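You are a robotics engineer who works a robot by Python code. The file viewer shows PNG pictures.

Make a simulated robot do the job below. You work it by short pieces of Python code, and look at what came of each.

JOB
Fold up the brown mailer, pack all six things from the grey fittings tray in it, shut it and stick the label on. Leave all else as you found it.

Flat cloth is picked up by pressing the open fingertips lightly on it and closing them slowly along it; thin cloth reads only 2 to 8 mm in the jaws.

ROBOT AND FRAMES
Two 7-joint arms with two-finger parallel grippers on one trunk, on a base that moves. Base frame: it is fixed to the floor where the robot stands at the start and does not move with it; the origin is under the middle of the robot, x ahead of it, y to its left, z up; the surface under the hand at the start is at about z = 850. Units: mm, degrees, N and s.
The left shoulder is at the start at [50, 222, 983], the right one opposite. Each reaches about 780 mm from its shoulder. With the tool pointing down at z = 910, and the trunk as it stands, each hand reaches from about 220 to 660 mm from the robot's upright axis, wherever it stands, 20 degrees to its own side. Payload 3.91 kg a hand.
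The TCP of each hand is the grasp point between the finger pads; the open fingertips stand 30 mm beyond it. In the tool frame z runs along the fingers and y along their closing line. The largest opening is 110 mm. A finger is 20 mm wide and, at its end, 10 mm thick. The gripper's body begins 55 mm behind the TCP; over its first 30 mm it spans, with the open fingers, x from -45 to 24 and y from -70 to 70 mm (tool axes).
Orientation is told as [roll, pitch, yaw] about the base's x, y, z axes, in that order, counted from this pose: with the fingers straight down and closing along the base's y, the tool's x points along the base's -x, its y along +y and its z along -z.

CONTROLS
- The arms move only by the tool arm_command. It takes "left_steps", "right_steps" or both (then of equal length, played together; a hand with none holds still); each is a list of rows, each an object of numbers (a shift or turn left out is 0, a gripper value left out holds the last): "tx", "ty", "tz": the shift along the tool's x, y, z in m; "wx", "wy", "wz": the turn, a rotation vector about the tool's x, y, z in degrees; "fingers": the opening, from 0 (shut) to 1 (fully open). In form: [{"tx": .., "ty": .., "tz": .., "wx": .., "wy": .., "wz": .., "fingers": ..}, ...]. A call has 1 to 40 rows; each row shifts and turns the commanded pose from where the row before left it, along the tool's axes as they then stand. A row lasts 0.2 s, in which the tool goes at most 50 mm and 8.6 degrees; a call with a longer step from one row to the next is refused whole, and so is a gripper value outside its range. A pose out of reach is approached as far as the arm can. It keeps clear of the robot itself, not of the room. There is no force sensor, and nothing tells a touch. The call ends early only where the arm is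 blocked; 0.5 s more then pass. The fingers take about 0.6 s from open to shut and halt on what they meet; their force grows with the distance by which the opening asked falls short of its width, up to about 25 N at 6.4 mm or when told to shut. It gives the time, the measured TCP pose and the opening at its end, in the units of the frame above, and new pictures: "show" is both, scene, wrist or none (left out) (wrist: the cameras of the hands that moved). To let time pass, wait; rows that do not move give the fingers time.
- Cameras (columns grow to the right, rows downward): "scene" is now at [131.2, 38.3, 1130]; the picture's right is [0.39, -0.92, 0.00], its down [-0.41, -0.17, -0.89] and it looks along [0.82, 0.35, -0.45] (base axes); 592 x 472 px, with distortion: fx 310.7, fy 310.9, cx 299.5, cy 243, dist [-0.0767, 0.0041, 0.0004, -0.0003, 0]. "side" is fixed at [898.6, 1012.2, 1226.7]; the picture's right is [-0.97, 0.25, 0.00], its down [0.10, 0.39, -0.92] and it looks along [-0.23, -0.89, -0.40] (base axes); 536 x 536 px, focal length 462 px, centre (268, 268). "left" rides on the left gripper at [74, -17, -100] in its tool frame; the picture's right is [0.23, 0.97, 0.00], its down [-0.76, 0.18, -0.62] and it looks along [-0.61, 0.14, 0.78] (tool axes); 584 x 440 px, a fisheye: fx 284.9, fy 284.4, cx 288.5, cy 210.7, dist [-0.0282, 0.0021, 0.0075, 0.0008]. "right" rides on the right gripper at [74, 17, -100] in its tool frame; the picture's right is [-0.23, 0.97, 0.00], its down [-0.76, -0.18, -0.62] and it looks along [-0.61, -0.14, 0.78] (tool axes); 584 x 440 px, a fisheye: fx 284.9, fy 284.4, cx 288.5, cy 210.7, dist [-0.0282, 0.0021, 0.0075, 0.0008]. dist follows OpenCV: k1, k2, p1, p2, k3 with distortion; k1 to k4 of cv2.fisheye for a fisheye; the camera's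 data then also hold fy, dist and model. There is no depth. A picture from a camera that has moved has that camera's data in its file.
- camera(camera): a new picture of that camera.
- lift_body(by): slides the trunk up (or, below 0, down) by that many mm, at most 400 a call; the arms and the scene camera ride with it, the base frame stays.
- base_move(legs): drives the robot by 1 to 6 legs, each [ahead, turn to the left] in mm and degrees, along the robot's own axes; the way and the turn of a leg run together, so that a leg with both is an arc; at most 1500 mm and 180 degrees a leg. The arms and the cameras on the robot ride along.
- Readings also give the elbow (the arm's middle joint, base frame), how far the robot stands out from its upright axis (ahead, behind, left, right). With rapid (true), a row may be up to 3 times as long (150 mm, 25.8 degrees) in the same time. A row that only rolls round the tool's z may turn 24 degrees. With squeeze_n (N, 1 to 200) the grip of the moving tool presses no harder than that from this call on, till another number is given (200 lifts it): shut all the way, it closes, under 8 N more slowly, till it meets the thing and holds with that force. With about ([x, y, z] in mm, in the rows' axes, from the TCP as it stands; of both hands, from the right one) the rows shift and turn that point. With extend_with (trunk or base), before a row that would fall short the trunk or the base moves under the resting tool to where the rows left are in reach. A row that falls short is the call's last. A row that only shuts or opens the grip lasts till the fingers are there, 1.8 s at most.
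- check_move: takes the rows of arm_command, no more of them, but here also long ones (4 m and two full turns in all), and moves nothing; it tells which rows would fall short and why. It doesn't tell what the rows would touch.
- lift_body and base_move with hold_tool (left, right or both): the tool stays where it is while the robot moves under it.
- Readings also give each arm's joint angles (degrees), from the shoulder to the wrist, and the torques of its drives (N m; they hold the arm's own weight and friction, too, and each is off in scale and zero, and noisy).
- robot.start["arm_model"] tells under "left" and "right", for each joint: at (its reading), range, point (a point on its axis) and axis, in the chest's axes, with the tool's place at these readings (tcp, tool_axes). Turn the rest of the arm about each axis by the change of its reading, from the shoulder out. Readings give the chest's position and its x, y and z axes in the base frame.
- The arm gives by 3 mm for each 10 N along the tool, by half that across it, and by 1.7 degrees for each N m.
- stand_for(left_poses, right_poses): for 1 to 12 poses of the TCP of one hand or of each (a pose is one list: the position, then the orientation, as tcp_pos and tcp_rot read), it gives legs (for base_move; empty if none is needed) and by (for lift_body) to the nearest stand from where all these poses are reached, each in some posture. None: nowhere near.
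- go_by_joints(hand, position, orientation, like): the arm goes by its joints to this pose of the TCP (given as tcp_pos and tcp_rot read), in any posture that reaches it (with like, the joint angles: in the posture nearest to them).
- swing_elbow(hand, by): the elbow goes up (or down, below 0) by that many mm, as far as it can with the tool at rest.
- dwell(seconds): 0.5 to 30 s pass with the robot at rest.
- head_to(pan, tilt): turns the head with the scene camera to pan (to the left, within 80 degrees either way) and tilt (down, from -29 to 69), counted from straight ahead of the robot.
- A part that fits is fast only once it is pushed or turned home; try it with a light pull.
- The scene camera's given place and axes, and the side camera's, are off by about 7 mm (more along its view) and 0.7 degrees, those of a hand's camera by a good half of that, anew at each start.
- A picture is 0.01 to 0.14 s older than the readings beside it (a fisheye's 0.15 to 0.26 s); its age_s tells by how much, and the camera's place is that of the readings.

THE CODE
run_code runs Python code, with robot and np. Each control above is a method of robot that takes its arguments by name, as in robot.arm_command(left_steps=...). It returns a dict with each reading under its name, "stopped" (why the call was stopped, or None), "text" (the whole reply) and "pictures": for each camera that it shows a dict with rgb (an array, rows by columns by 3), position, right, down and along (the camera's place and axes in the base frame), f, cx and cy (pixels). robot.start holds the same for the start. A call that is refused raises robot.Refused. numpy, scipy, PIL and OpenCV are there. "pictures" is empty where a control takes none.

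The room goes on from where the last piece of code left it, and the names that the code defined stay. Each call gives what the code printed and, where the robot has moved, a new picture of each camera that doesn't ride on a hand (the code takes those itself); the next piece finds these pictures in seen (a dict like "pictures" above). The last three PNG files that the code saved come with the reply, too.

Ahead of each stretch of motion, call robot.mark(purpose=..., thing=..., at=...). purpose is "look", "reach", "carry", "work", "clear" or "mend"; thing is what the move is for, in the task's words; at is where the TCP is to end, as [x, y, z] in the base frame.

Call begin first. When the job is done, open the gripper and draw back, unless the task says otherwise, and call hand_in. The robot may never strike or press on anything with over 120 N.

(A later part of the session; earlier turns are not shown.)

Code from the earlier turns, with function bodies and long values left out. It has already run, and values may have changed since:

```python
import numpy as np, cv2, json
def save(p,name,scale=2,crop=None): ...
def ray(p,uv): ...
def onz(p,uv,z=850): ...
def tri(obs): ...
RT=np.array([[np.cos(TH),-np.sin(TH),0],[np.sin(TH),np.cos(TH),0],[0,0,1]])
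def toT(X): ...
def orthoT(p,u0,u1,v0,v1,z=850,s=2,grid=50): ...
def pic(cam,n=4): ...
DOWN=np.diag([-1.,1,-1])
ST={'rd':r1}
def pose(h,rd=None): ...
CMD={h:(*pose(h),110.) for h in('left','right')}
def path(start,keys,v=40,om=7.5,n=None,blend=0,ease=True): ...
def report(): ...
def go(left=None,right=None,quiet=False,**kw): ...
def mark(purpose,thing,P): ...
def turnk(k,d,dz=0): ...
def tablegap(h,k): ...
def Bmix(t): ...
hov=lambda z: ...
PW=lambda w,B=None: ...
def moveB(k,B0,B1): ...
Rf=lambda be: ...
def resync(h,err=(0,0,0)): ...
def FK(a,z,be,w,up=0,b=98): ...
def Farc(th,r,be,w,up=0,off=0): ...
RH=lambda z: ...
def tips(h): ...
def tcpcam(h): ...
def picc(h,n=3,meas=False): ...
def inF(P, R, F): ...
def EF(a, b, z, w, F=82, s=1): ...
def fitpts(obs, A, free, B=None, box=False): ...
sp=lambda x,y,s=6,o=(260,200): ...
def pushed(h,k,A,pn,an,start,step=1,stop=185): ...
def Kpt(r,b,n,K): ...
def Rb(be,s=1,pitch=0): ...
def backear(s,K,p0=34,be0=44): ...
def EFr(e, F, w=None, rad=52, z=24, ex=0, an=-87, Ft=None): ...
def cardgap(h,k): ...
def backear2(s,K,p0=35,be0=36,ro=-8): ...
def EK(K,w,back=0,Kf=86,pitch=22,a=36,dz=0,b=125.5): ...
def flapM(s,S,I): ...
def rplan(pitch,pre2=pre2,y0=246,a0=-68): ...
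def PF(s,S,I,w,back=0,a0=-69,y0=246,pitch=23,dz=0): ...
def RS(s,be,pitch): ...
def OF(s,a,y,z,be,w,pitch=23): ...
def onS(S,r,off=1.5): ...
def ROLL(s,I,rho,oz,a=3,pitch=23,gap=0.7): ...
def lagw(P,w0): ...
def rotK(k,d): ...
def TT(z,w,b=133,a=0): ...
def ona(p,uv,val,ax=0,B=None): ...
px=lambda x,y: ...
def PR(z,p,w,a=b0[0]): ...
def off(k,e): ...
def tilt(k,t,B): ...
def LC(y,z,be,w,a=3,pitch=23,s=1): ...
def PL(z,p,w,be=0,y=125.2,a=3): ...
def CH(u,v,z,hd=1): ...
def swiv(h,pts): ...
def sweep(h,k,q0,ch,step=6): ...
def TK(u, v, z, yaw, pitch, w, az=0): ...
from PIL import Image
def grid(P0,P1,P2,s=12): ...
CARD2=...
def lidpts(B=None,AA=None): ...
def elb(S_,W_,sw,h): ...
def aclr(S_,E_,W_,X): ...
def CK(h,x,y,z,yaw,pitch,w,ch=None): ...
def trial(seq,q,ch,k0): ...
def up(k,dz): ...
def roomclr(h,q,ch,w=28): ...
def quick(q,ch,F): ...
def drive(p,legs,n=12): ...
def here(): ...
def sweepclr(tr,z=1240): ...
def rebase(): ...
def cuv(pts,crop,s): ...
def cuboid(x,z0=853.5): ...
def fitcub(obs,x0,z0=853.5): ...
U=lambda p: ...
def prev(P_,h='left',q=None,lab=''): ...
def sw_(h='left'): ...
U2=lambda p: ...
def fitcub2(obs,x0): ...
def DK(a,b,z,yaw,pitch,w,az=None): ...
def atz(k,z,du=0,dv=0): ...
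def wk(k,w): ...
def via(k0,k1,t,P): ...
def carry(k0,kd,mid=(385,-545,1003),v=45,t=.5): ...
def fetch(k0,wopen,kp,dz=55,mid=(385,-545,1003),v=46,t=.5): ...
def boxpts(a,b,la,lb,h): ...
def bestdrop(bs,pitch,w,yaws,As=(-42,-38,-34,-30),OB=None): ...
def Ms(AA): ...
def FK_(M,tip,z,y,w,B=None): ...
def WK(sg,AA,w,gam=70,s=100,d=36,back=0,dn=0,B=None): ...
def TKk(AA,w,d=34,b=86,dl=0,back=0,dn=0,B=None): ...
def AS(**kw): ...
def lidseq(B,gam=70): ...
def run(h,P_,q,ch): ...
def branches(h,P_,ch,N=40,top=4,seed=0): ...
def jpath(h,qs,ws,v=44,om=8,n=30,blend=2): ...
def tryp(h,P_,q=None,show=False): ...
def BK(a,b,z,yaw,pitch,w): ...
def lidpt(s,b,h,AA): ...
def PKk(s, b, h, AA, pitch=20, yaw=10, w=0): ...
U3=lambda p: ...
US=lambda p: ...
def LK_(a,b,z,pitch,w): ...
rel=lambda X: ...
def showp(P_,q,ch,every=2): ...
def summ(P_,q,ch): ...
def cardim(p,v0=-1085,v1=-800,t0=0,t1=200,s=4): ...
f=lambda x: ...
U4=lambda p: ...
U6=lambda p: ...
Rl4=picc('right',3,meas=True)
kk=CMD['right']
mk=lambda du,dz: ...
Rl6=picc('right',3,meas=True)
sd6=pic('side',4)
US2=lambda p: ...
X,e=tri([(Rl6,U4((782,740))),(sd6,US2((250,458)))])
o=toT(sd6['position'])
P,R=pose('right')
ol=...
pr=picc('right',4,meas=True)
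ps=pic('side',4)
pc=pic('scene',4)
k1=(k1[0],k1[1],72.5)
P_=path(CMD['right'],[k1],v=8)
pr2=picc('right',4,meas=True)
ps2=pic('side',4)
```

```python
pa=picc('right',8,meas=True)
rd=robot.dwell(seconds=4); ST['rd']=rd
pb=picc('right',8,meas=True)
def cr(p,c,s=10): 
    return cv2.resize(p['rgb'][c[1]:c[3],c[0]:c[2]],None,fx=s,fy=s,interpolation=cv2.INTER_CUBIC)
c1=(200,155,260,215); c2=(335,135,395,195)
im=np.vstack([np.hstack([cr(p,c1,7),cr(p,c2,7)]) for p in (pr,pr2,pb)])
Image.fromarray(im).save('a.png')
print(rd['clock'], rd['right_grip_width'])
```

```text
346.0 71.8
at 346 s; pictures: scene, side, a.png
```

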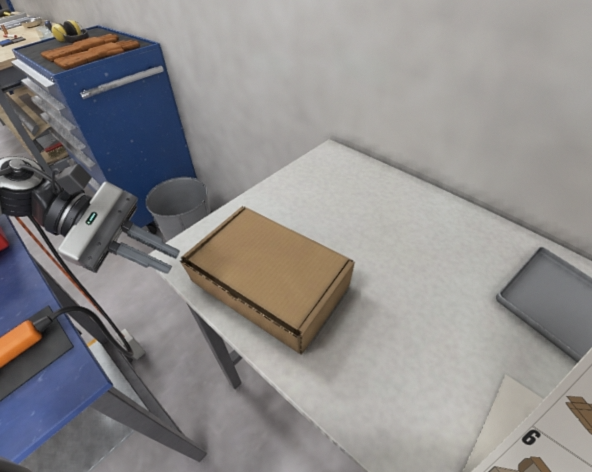

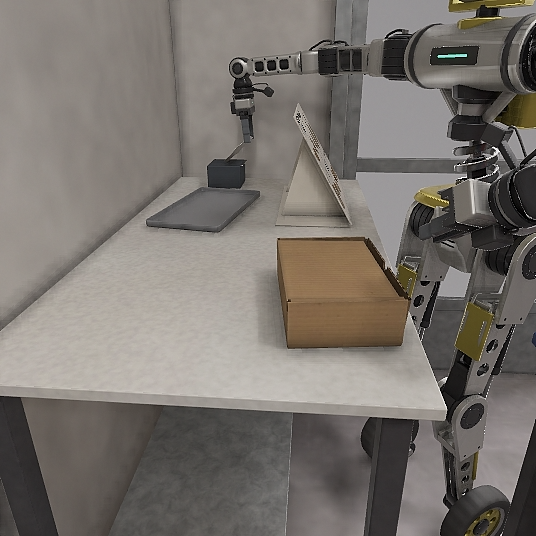

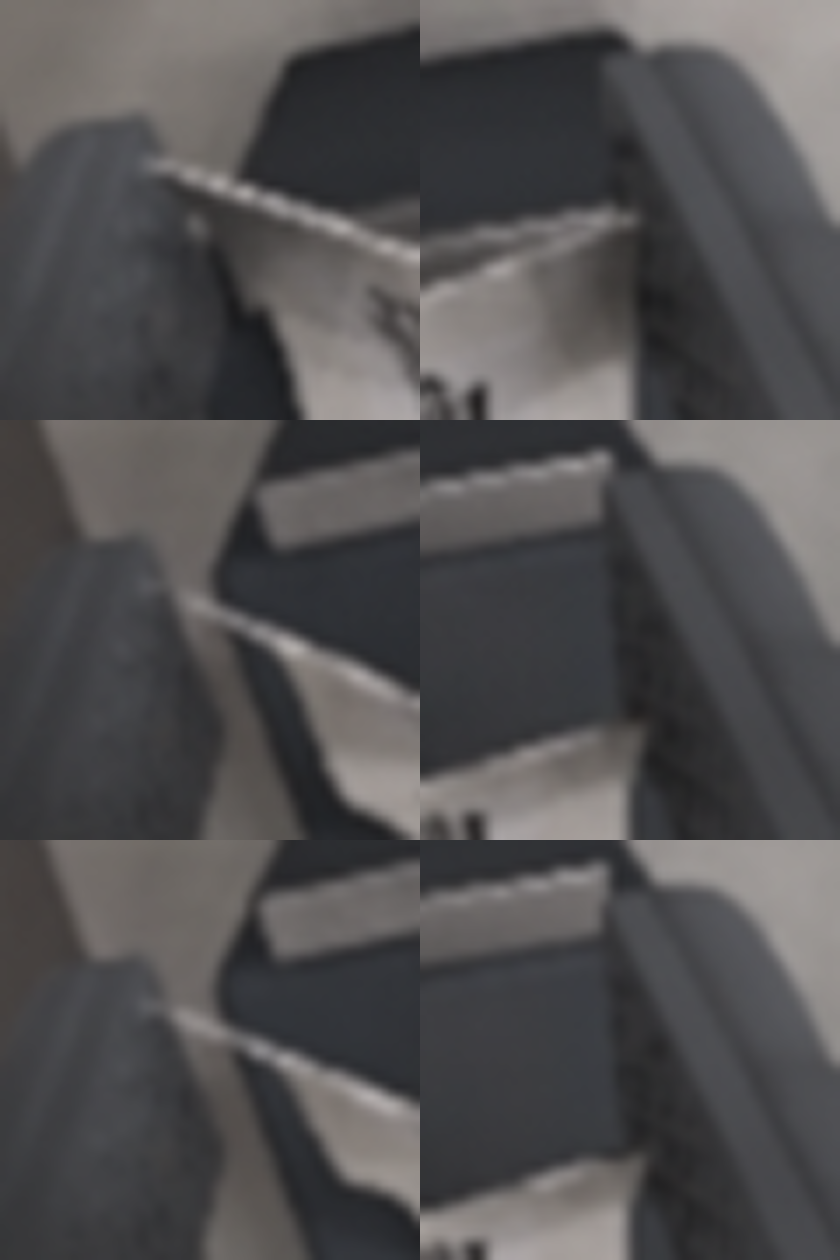

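```python
save(pb,'a.png',5,(200,110,410,290))
im=orthoT(pb,330,530,-1180,-990,z=925,s=5,grid=10)
Image.fromarray(im).save('b.png')
P,R=pose('right'); print(P,R)
```

```text
[  379.9 -1085.8  1025.9] [[-1.   0.  -0.1]
 [ 0.   1.  -0. ]
 [ 0.1 -0.  -1. ]]
at 346 s; pictures: a.png, b.png
```

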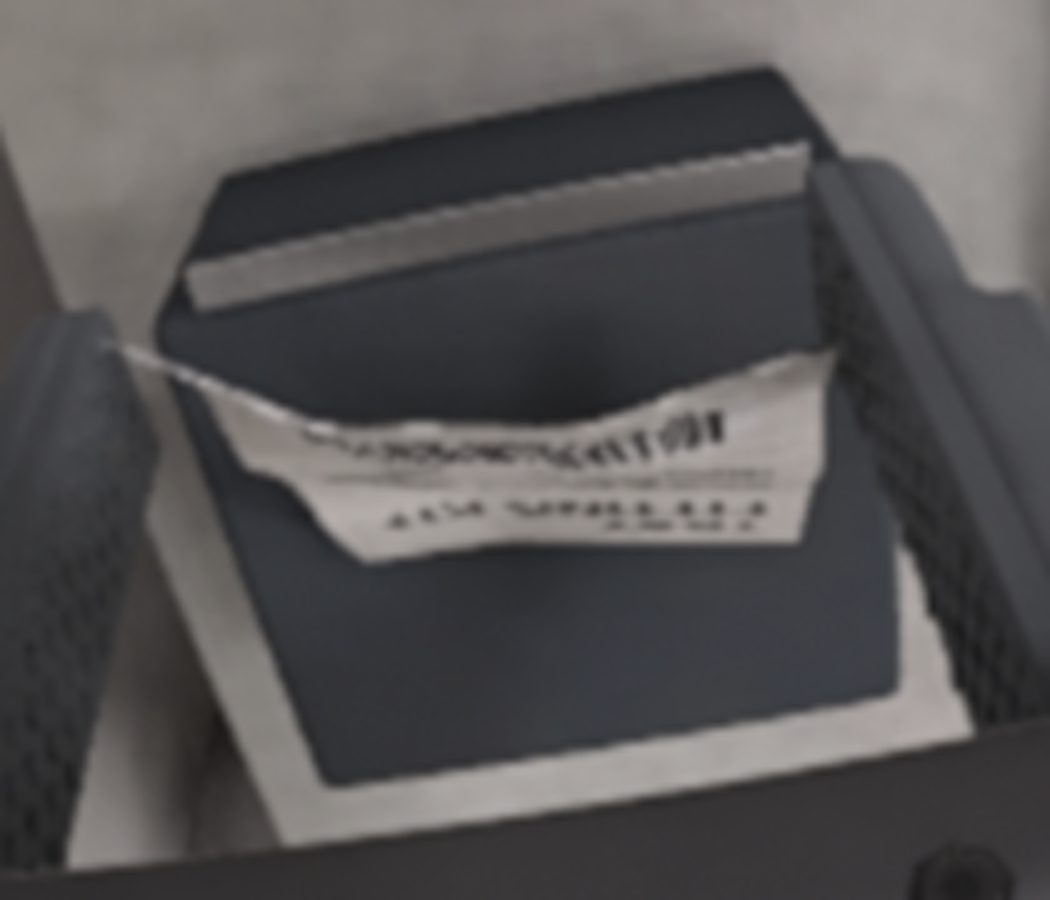

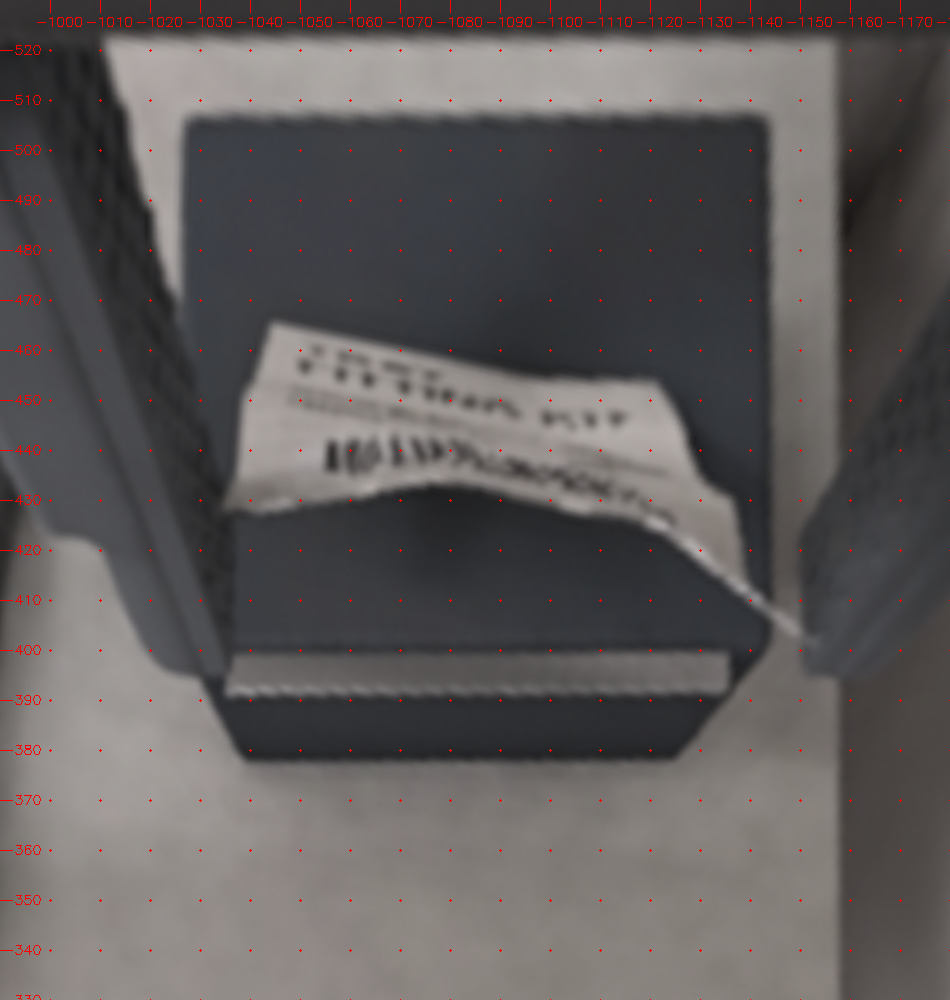

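```python
W=lambda k,w:(k[0],k[1],float(w))
K=[W(mk(-10,56),72.5),W(mk(-18,30),72.5),W(mk(-22,3),72.5)]
P_=path(CMD['right'],K,v=14,blend=1)
print(len(P_), summ(P_,ST['rd']['right_joint angles'],None)[1])
mark('mend','label',P_[-1][0])
go(right=P_+[P_[-1]])
p3=picc('right',6,meas=True); save(p3,'a.png',4,(170,110,430,330))
Image.fromarray(orthoT(p3,330,530,-1180,-990,z=925,s=5,grid=10)).save('b.png')
```

```text
7 arm 38 e0 marg25 st3 sw22 [  80.   93. -105.   55.  104.  -76.  -10.]
left P [ -12.  -168.4 1012.5] err [-1.3  0.8 -0.3] [ 0.1 -0.2  0.1] w 13.9 q [  40.   85.  -60.  105.  -38.   60. -111.] elb [-362.  -95. 1211.] card 540 tq [6.55, 10.53, 5.55, 0.94, 0.95, 0.05, 0.0]
right P [  358.4 -1086.8   950.7] err [-3.5 -1.5  1.4] [-0.1 -0.3 -0.2] w 72.4 q [  83.   94. -106.   58.  103.  -76.   -9.] elb [  114. -1022.  1231.] card 73 tq [3.28, 2.64, 5.0, -1.09, 0.12, -0.21, 0.04]
t 347.7 chest [-186.  -590.  1237.1] stopped None
at 348 s; pictures: scene, side, a.png, b.png
```

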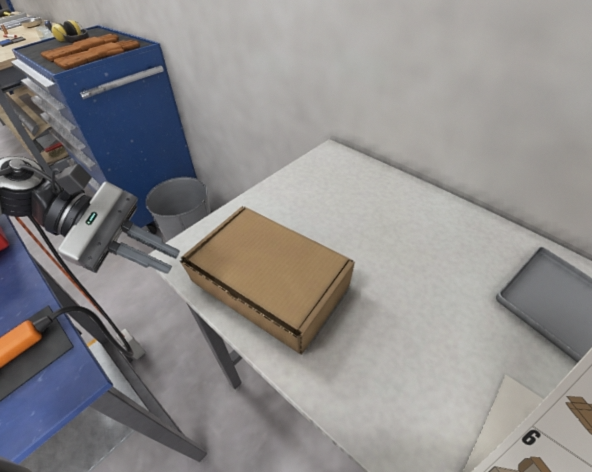

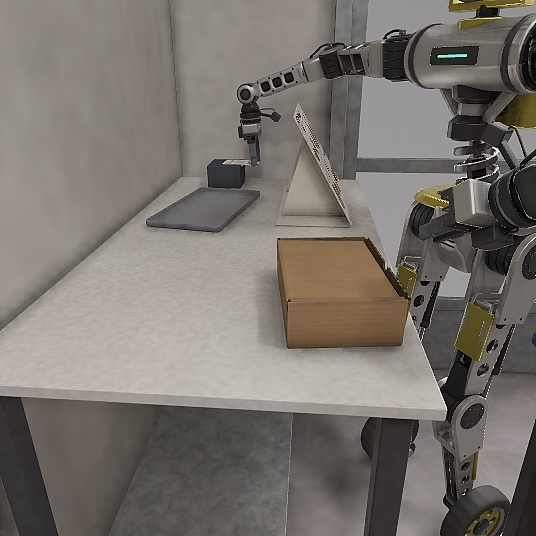

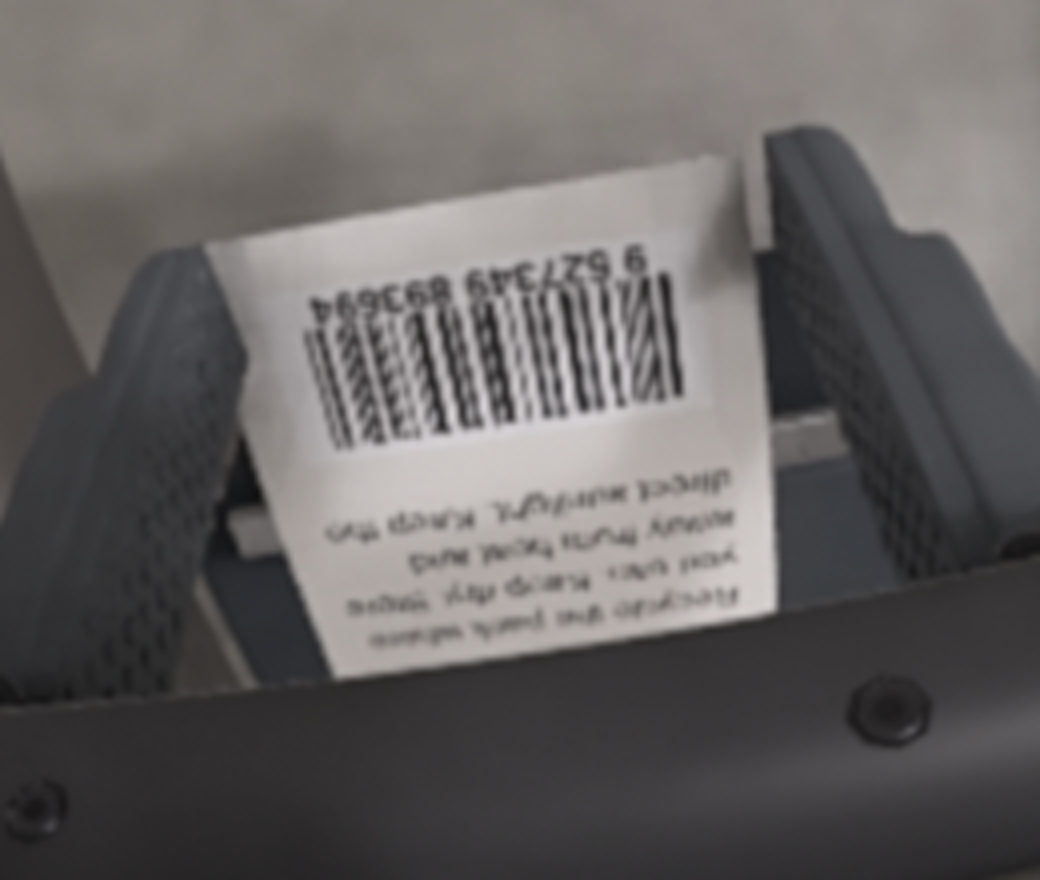

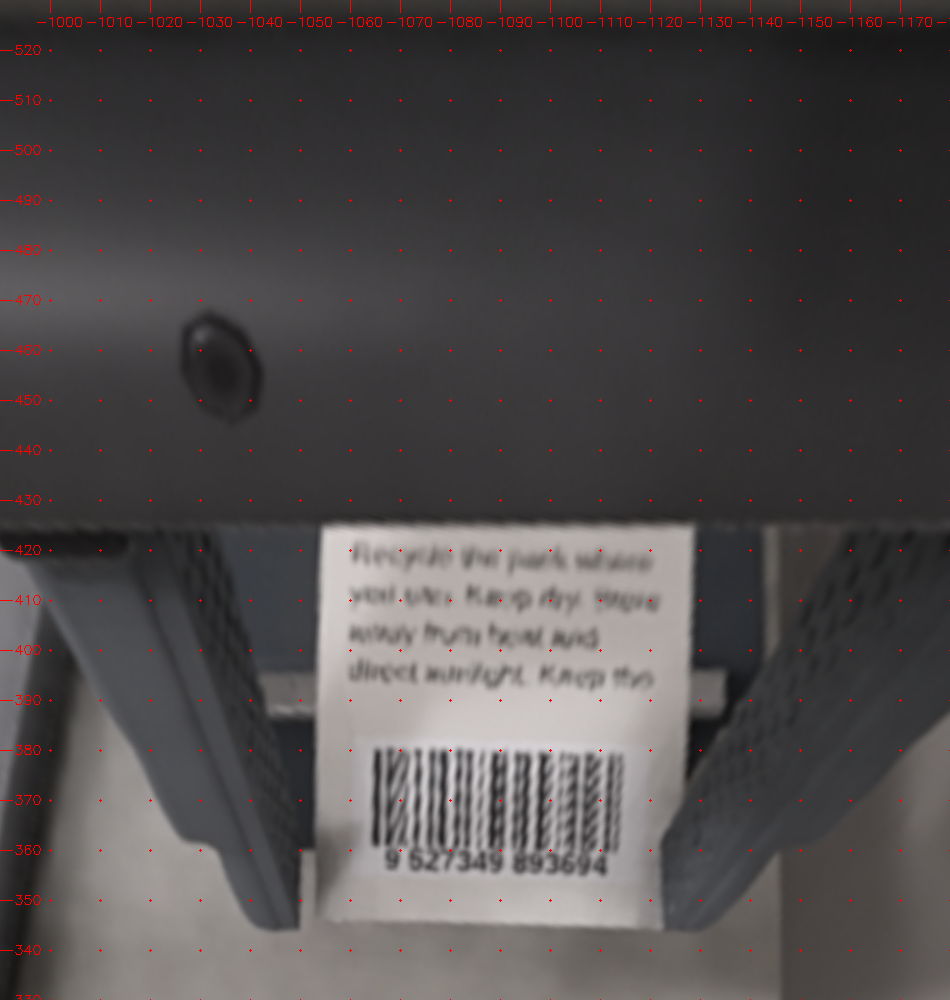

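```python
mk2=lambda du,dv,dz,w:(kk[0]+np.array([du,dv,dz]),kk[1],float(w))
P_=[mk2(-22,0,7,72.5),mk2(-21,-0.5,10,72.5),mk2(-16,-2,10,92),mk2(-9,-3.5,7,92),mk2(-5,-3.5,4,92),mk2(-5,-3.5,4,92)]
mark('mend','label',P_[-1][0])
go(right=P_)
p4=picc('right',6,meas=True); save(p4,'a.png',4,(150,70,450,330))
Image.fromarray(orthoT(p4,330,460,-1180,-990,z=923,s=5,grid=10)).save('b.png')
```

```text
left P [ -12.1 -168.4 1012.5] err [-1.4  0.8 -0.3] [ 0.1 -0.2  0.1] w 13.9 q [  40.   85.  -60.  105.  -38.   60. -111.] elb [-362.  -95. 1211.] card 540 tq [6.59, 10.59, 5.69, 0.96, 0.95, 0.04, -0.03]
right P [  375.5 -1090.6   952.8] err [-3.4 -1.8  2.5] [ 0.3 -0.2 -0.3] w 91.9 q [  82.   89. -107.   49.  106.  -77.  -13.] elb [  133. -1007.  1228.] card 78 tq [3.75, 2.87, 4.11, -1.13, -0.04, -0.17, 0.12]
t 349.1 chest [-186.1 -590.  1237.1] stopped None
at 349 s; pictures: scene, side, a.png, b.png
```

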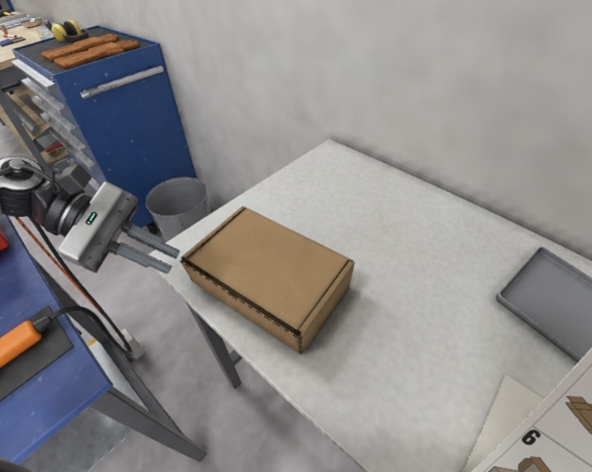

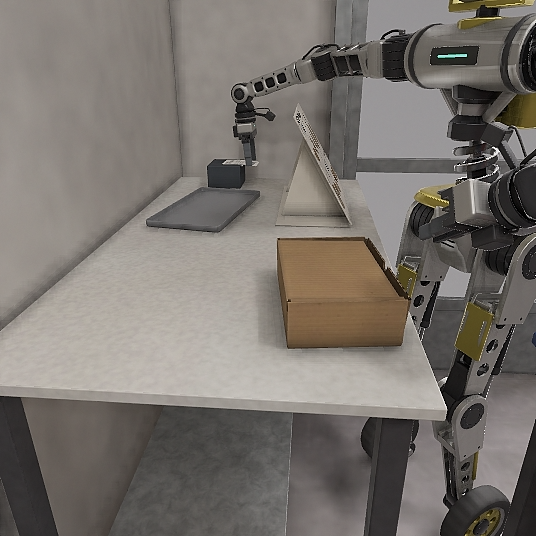

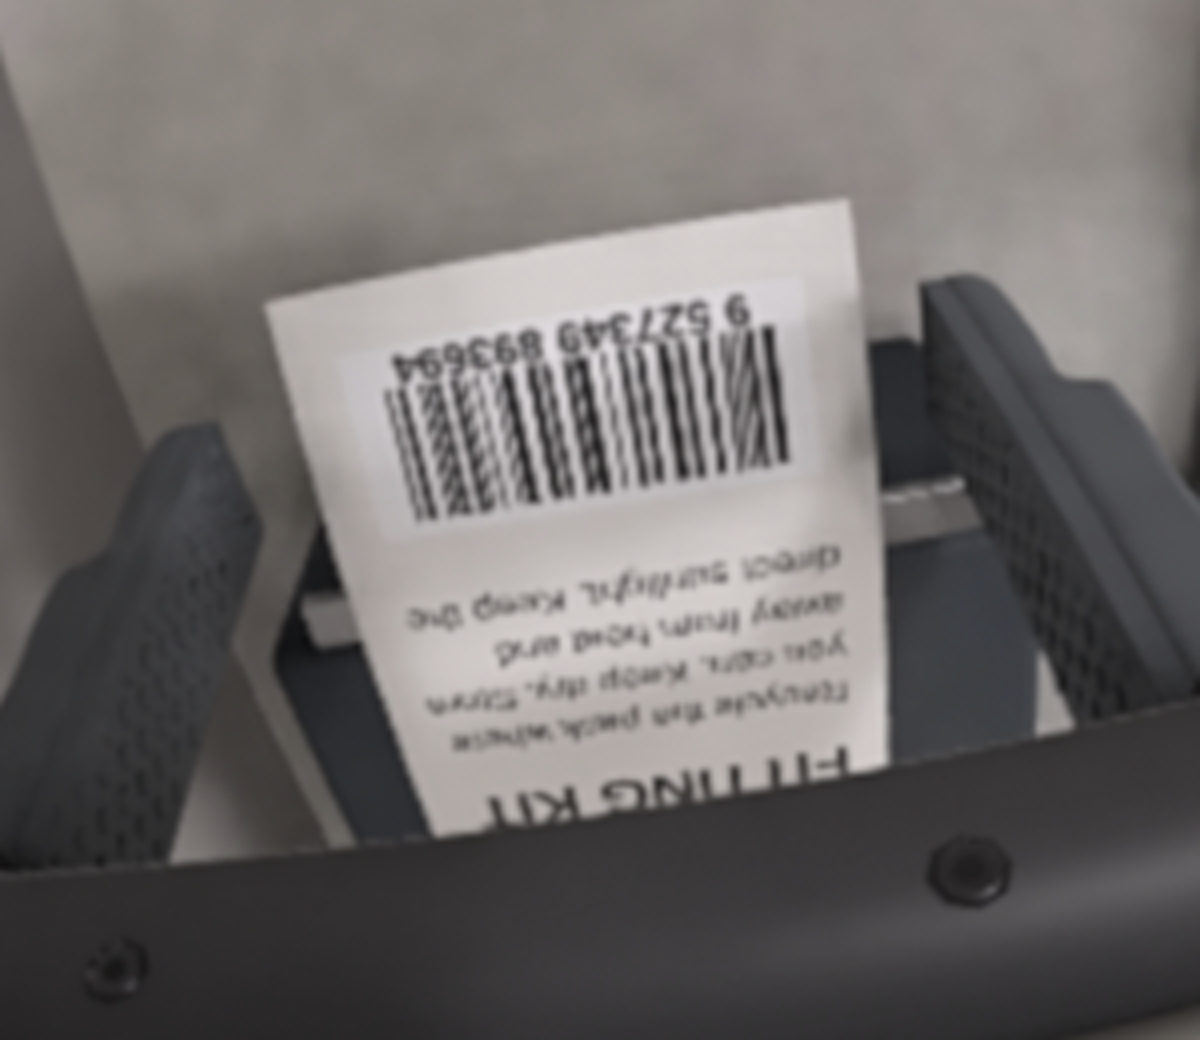

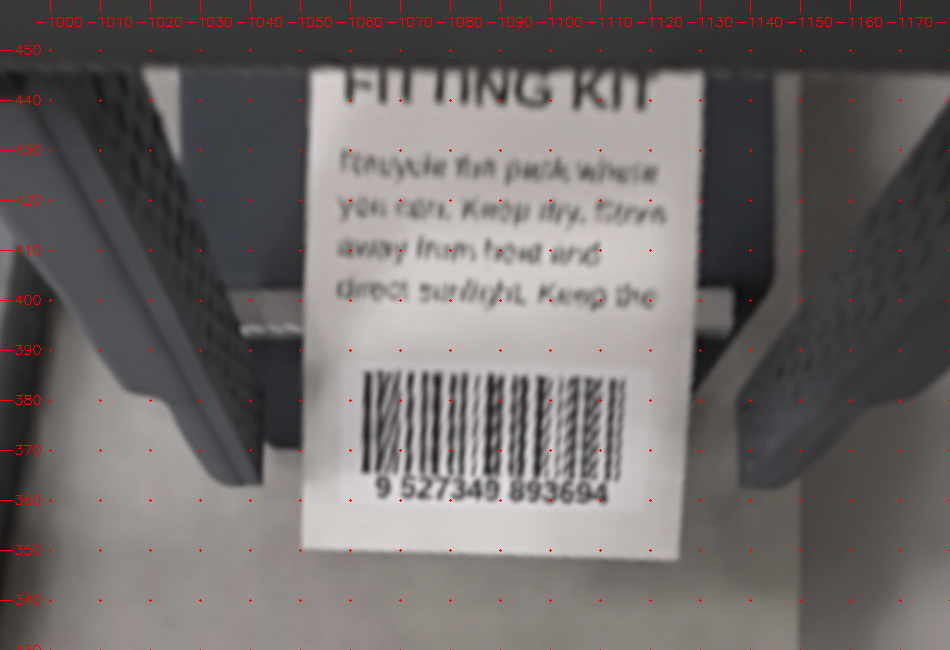

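```python
P_=[mk2(-2,-3,-2,92),mk2(-0.5,-2.8,-11,92),mk2(-0.5,-2.8,-11,92)]
mark('reach','label',P_[-1][0])
go(right=P_+[mk2(-0.5,-2.8,-11,82),mk2(-0.5,-2.8,-11,75.5),mk2(-0.5,-2.8,-11,69),mk2(-0.5,-2.8,-11,69),mk2(-0.5,-2.8,-11,69)])
p5=picc('right',6,meas=True); save(p5,'a.png',4,(150,70,450,330))
ps5=pic('side',6); save(ps5,'b.png',10,(195,120,285,200))
```

```text
left P [ -12.1 -168.4 1012.5] err [-1.4  0.8 -0.3] [ 0.  -0.2  0. ] w 13.9 q [  40.   85.  -60.  105.  -38.   60. -111.] elb [-362.  -95. 1211.] card 540 tq [6.62, 10.7, 5.66, 1.03, 0.96, 0.04, -0.02]
right P [  379.7 -1089.    937.4] err [-3.7 -0.9  2.1] [-0.1 -0.1 -0.4] w 76.5 q [  79.   87. -108.   46.  110.  -74.  -14.] elb [  143. -1002.  1224.] card 72 tq [4.65, 3.19, 4.11, -1.65, 0.14, -0.23, 0.07]
t 351.9 chest [-186.1 -590.  1237.1] stopped None
at 352 s; pictures: scene, side, a.png, b.png
```

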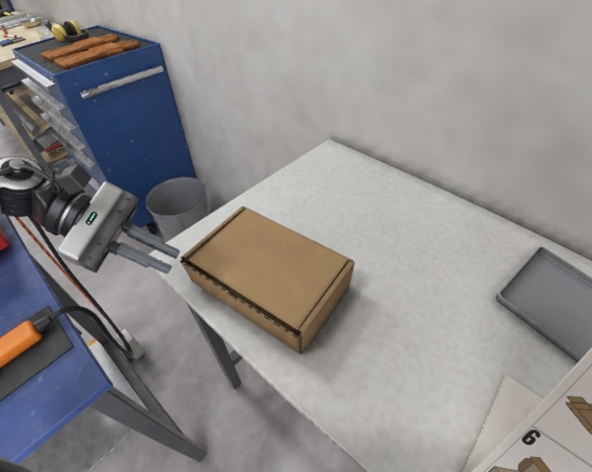

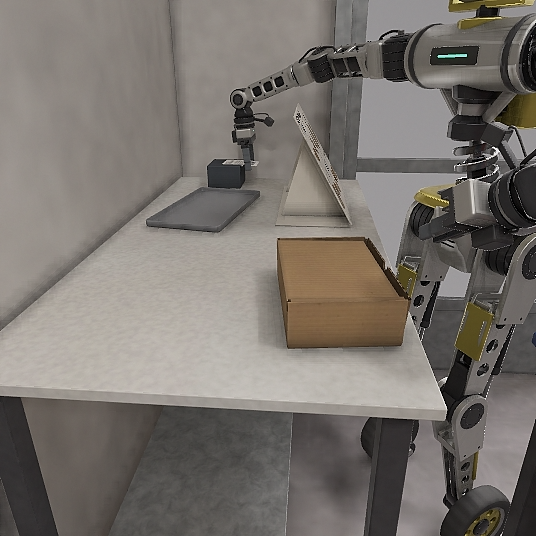

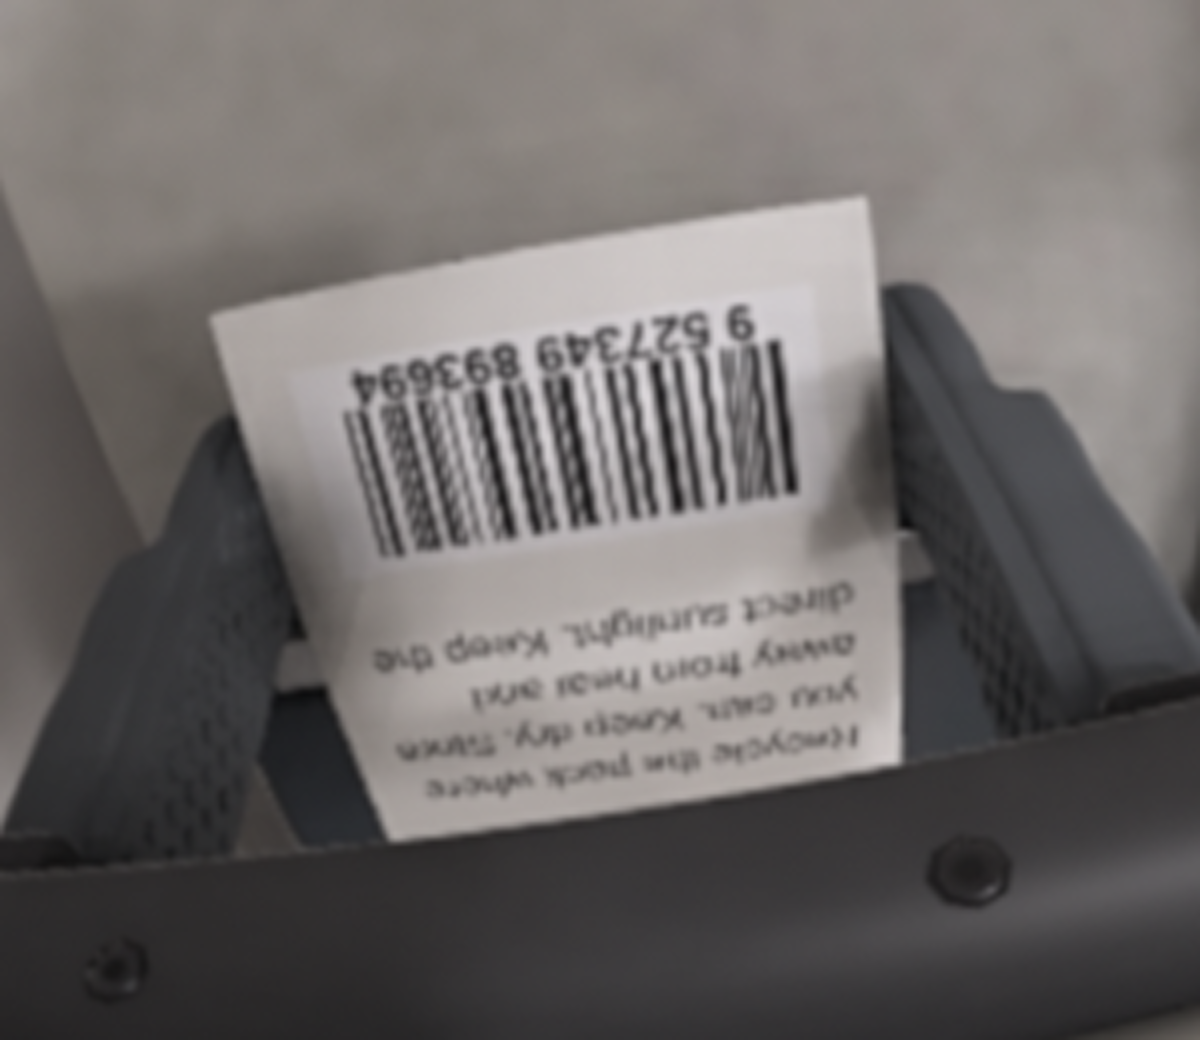

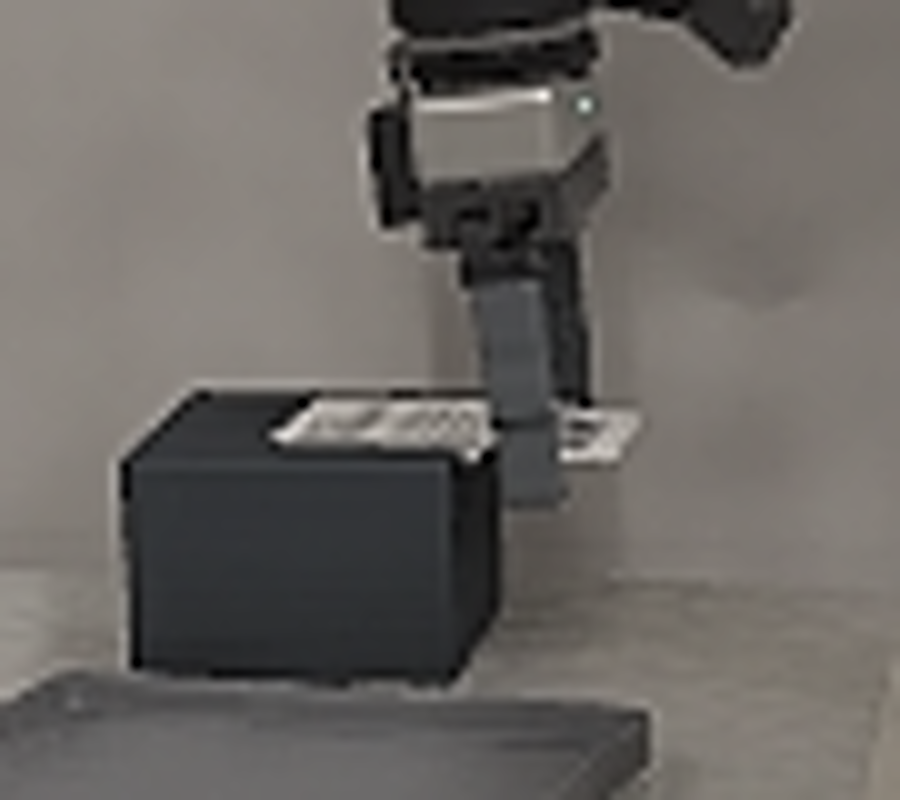

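```python
K=[mk2(-0.5,-2.8,45,69)]
P_=path(CMD['right'],K,v=10)
print(len(P_))
mark('carry','label',P_[-1][0])
go(right=P_+[P_[-1]])
p6=picc('right',6,meas=True); save(p6,'a.png',4,(150,70,450,330))
ps6=pic('side',6); save(ps6,'b.png',10,(195,110,285,190))
```

```text
7
left P [ -12.  -168.4 1012.5] err [-1.3  0.8 -0.3] [ 0.1 -0.2  0.2] w 13.9 q [  40.   85.  -60.  105.  -38.   60. -111.] elb [-362.  -95. 1211.] card 540 tq [6.57, 10.75, 5.79, 1.01, 0.94, 0.04, -0.02]
right P [  379.6 -1089.4   992.4] err [-3.8 -1.3  1.1] [-0.1 -0.1 -0.3] w 68.6 q [  86.   91. -100.   51.   98.  -85.  -11.] elb [  126. -1012.  1234.] card 95 tq [4.38, 2.09, 4.87, -0.63, 0.03, -0.3, 0.08]
t 353.7 chest [-186.1 -590.  1237.1] stopped None
at 354 s; pictures: scene, side, a.png, b.png
```

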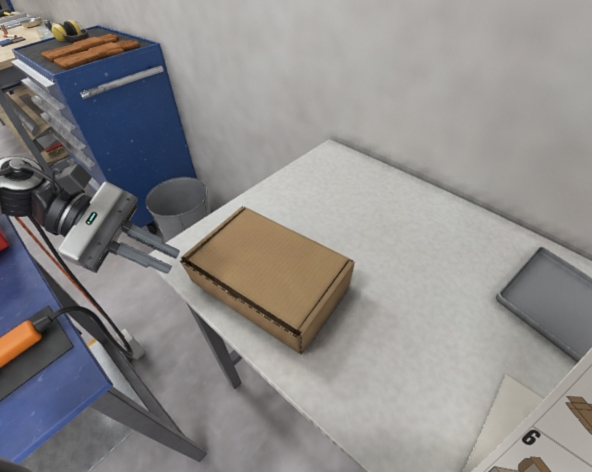

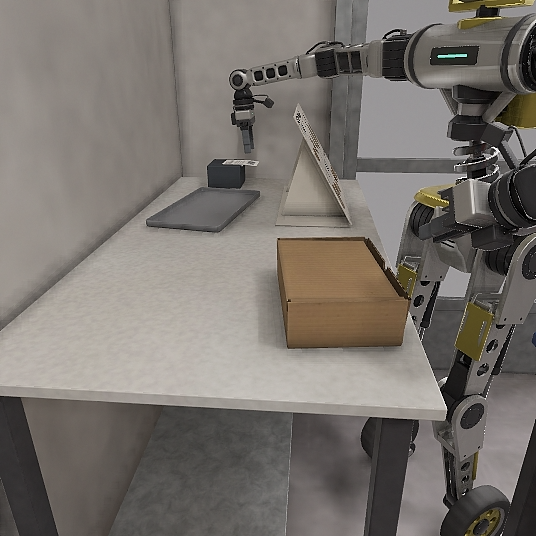

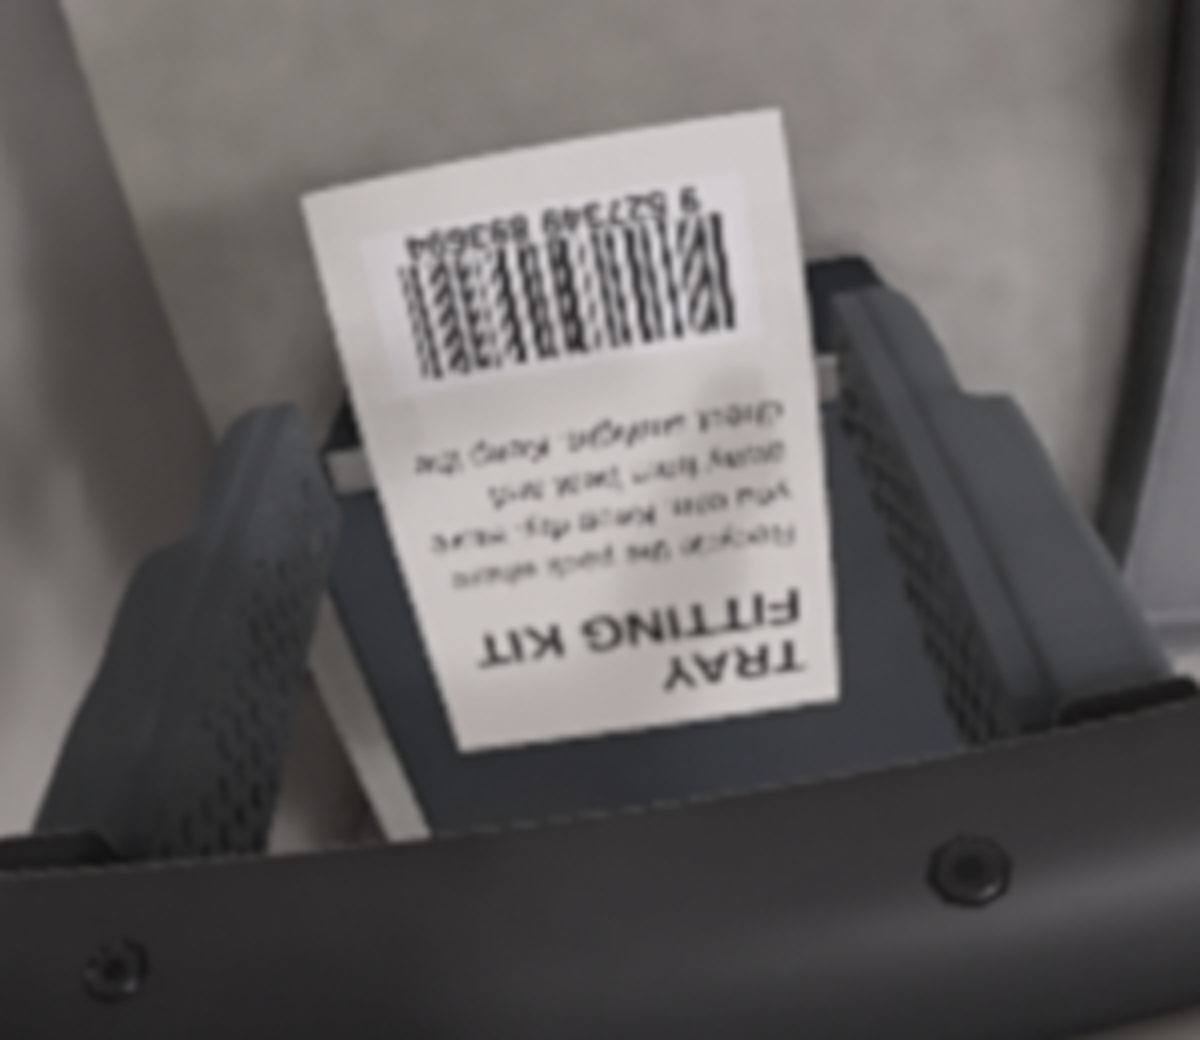

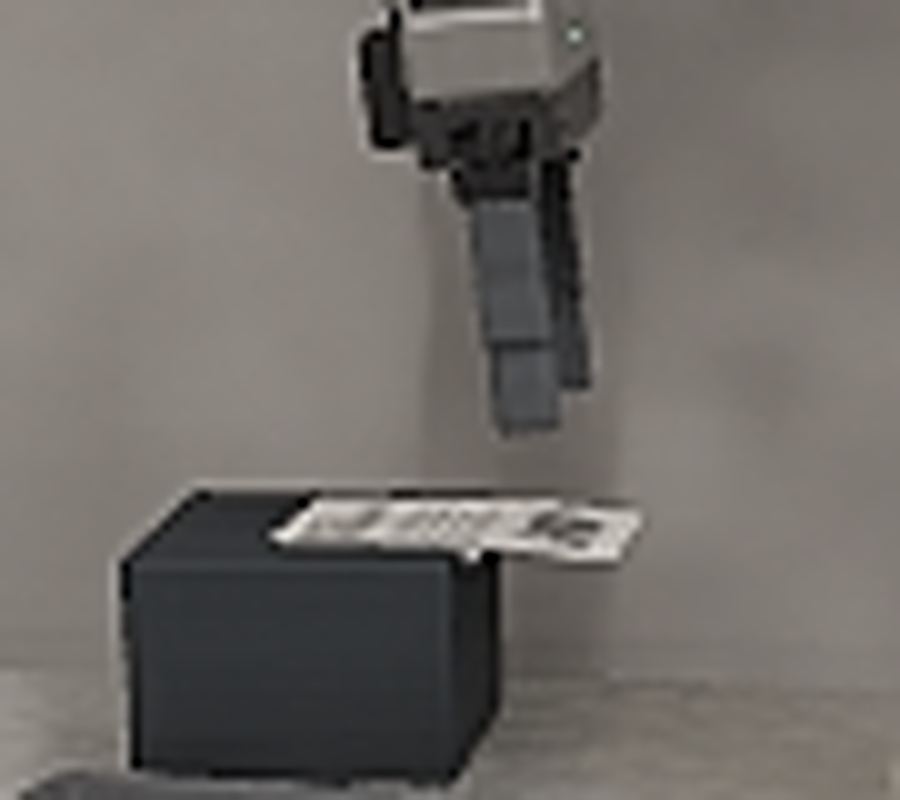

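```python
ims=[orthoT(p,335,475,-1150,-1020,z=925,s=4,grid=10) for p in (p4,p5,p6)]
Image.fromarray(np.hstack(ims)).save('a.png')
def lab_corners(p,guess):
    g=cv2.cvtColor(p['rgb'],cv2.COLOR_RGB2GRAY).astype(np.float32)
    c=np.array(guess,np.float32).reshape(-1,1,2)
    cv2.cornerSubPix(g,c,(3,3),(-1,-1),(3,50,1e-3)); return c.reshape(-1,2)
f=lambda x,y:(x/4+150-.375,y/4+70-.375)
c4=lab_corners(p4,[f(265,303),f(849,198)]); c5=lab_corners(p5,[f(209,316),f(866,196)]); c6=lab_corners(p6,[f(301,196),f(780,108),f(461,752),f(839,699)])
for p,c in((p4,c4),(p5,c5),(p6,c6)):
    print(c.round(1), toT(onz(p,c,922)).round(1), toT(onz(p,c,925)).round(1))
for i in(0,1):
    X,e=tri([(p4,c4[i]),(p5,c5[i]),(p6,c6[i])]); print(toT(X).round(1),e)
```

```text
[[215.5 145.8]
 [361.5 119.3]] [[  348.6 -1126.    922. ]
 [  350.7 -1050.2   922. ]] [[  347.8 -1124.9   925. ]
 [  349.8 -1050.8   925. ]]
[[201.8 148.8]
 [365.8 118.5]] [[  348.2 -1126.    922. ]
 [  350.3 -1049.6   922. ]] [[  347.4 -1124.7   925. ]
 [  349.4 -1050.2   925. ]]
[[224.7 119. ]
 [344.4  96.8]
 [264.7 257.3]
 [359.  244.2]] [[  347.4 -1127.9   922. ]
 [  349.7 -1050.6   922. ]
 [  465.8 -1132.9   922. ]
 [  468.2 -1054.    922. ]] [[  346.9 -1127.    925. ]
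 [  349.1 -1051.    925. ]
 [  463.2 -1131.9   925. ]
 [  465.6 -1054.3   925. ]]
[  349.  -1128.    918.3] [array([-1.5, -0.8]), array([-0.8, -0.2]), array([1.8, 0.8])]
[  347.6 -1051.9   931.8] [array([ 0.4, -0.4]), array([-0.6,  0.7]), array([ 0.1, -0.2])]
at 354 s; pictures: a.png
```

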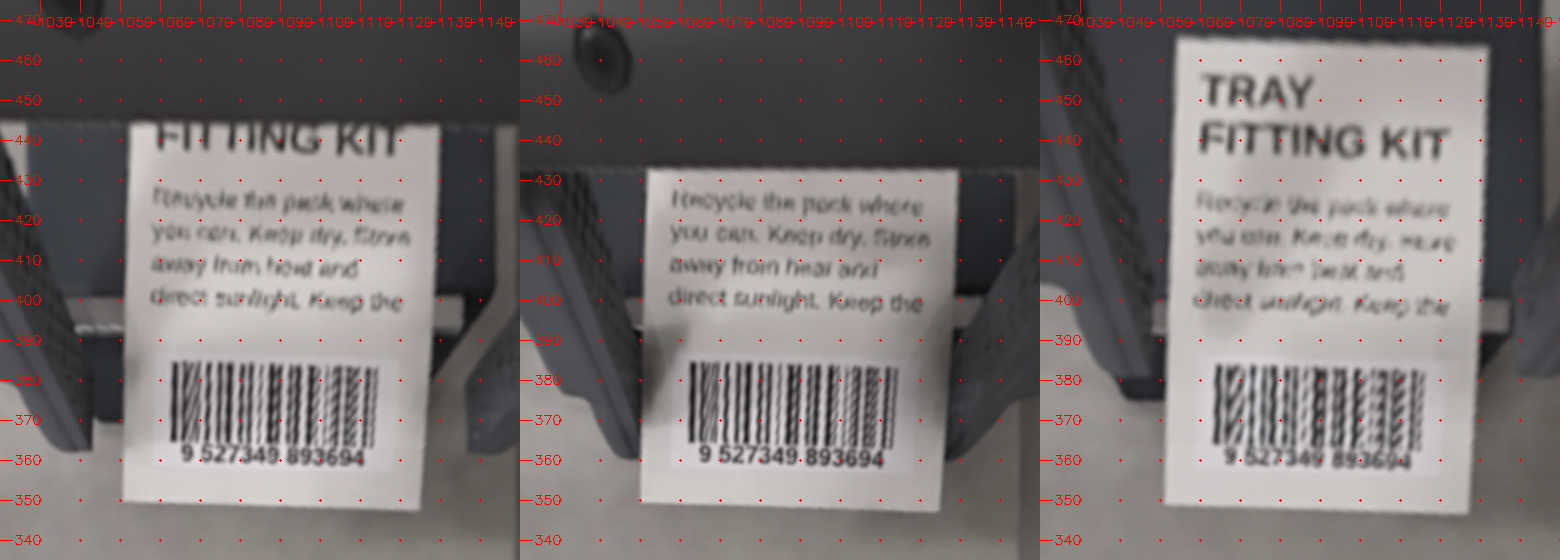

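```python
print(CARD2.shape if hasattr(CARD2,'shape') else CARD2, CARD2.min(0),CARD2.max(0))
print(DOWN)
```

```text
(1682, 3) [   61. -1080.   852.] [ 262. -656. 1120.]
[[-1.  0.  0.]
 [ 0.  1.  0.]
 [ 0.  0. -1.]]
at 354 s; pictures: none, as the robot has not moved
```

```python
ps=pic('side',8); save(ps,'a.png',5,(130,40,380,260))
print(ST['rd']['text'])
```

```text
clock: 353.7
left_tcp_pos: [515.5, 479.3, 1012.5]
left_tcp_rot: [-25.6, 52.2, 72.7]
left_grip_width: 13.9
left_joint angles: [40.4, 84.9, -60.2, 104.9, -38.2, 60.3, -111.1]
left_joint torques: [6.57, 10.75, 5.79, 1.01, 0.94, 0.04, -0.02]
left_elbow: [210.2, 665.1, 1211.0]
right_tcp_pos: [577.2, -519.6, 992.4]
right_tcp_rot: [-0.1, 5.9, -19.8]
right_grip_width: 68.6
right_joint angles: [85.8, 91.3, -99.8, 51.2, 97.7, -84.9, -11.0]
right_joint torques: [4.38, 2.09, 4.87, -0.63, 0.03, -0.3, 0.08]
right_elbow: [364.1, -362.4, 1234.1]
right joints allow a turn about the tool's z of: [180.0, -160.0]
trunk travel left (down, up): [-479.0, 3.0]
robot x, y, heading: [210.3, 139.4, 10.1]
stands out: [417.0, 293.0, 575.0, 777.0]
chest position: [210.6, 140.0, 1237.1]
chest axes: [[0.9848, 0.1738, 0.0], [-0.1738, 0.9848, 0.0], [0.0, 0.0, 1.0]]
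head pan, tilt: [11.9, 47.9]
at 354 s; pictures: a.png
```

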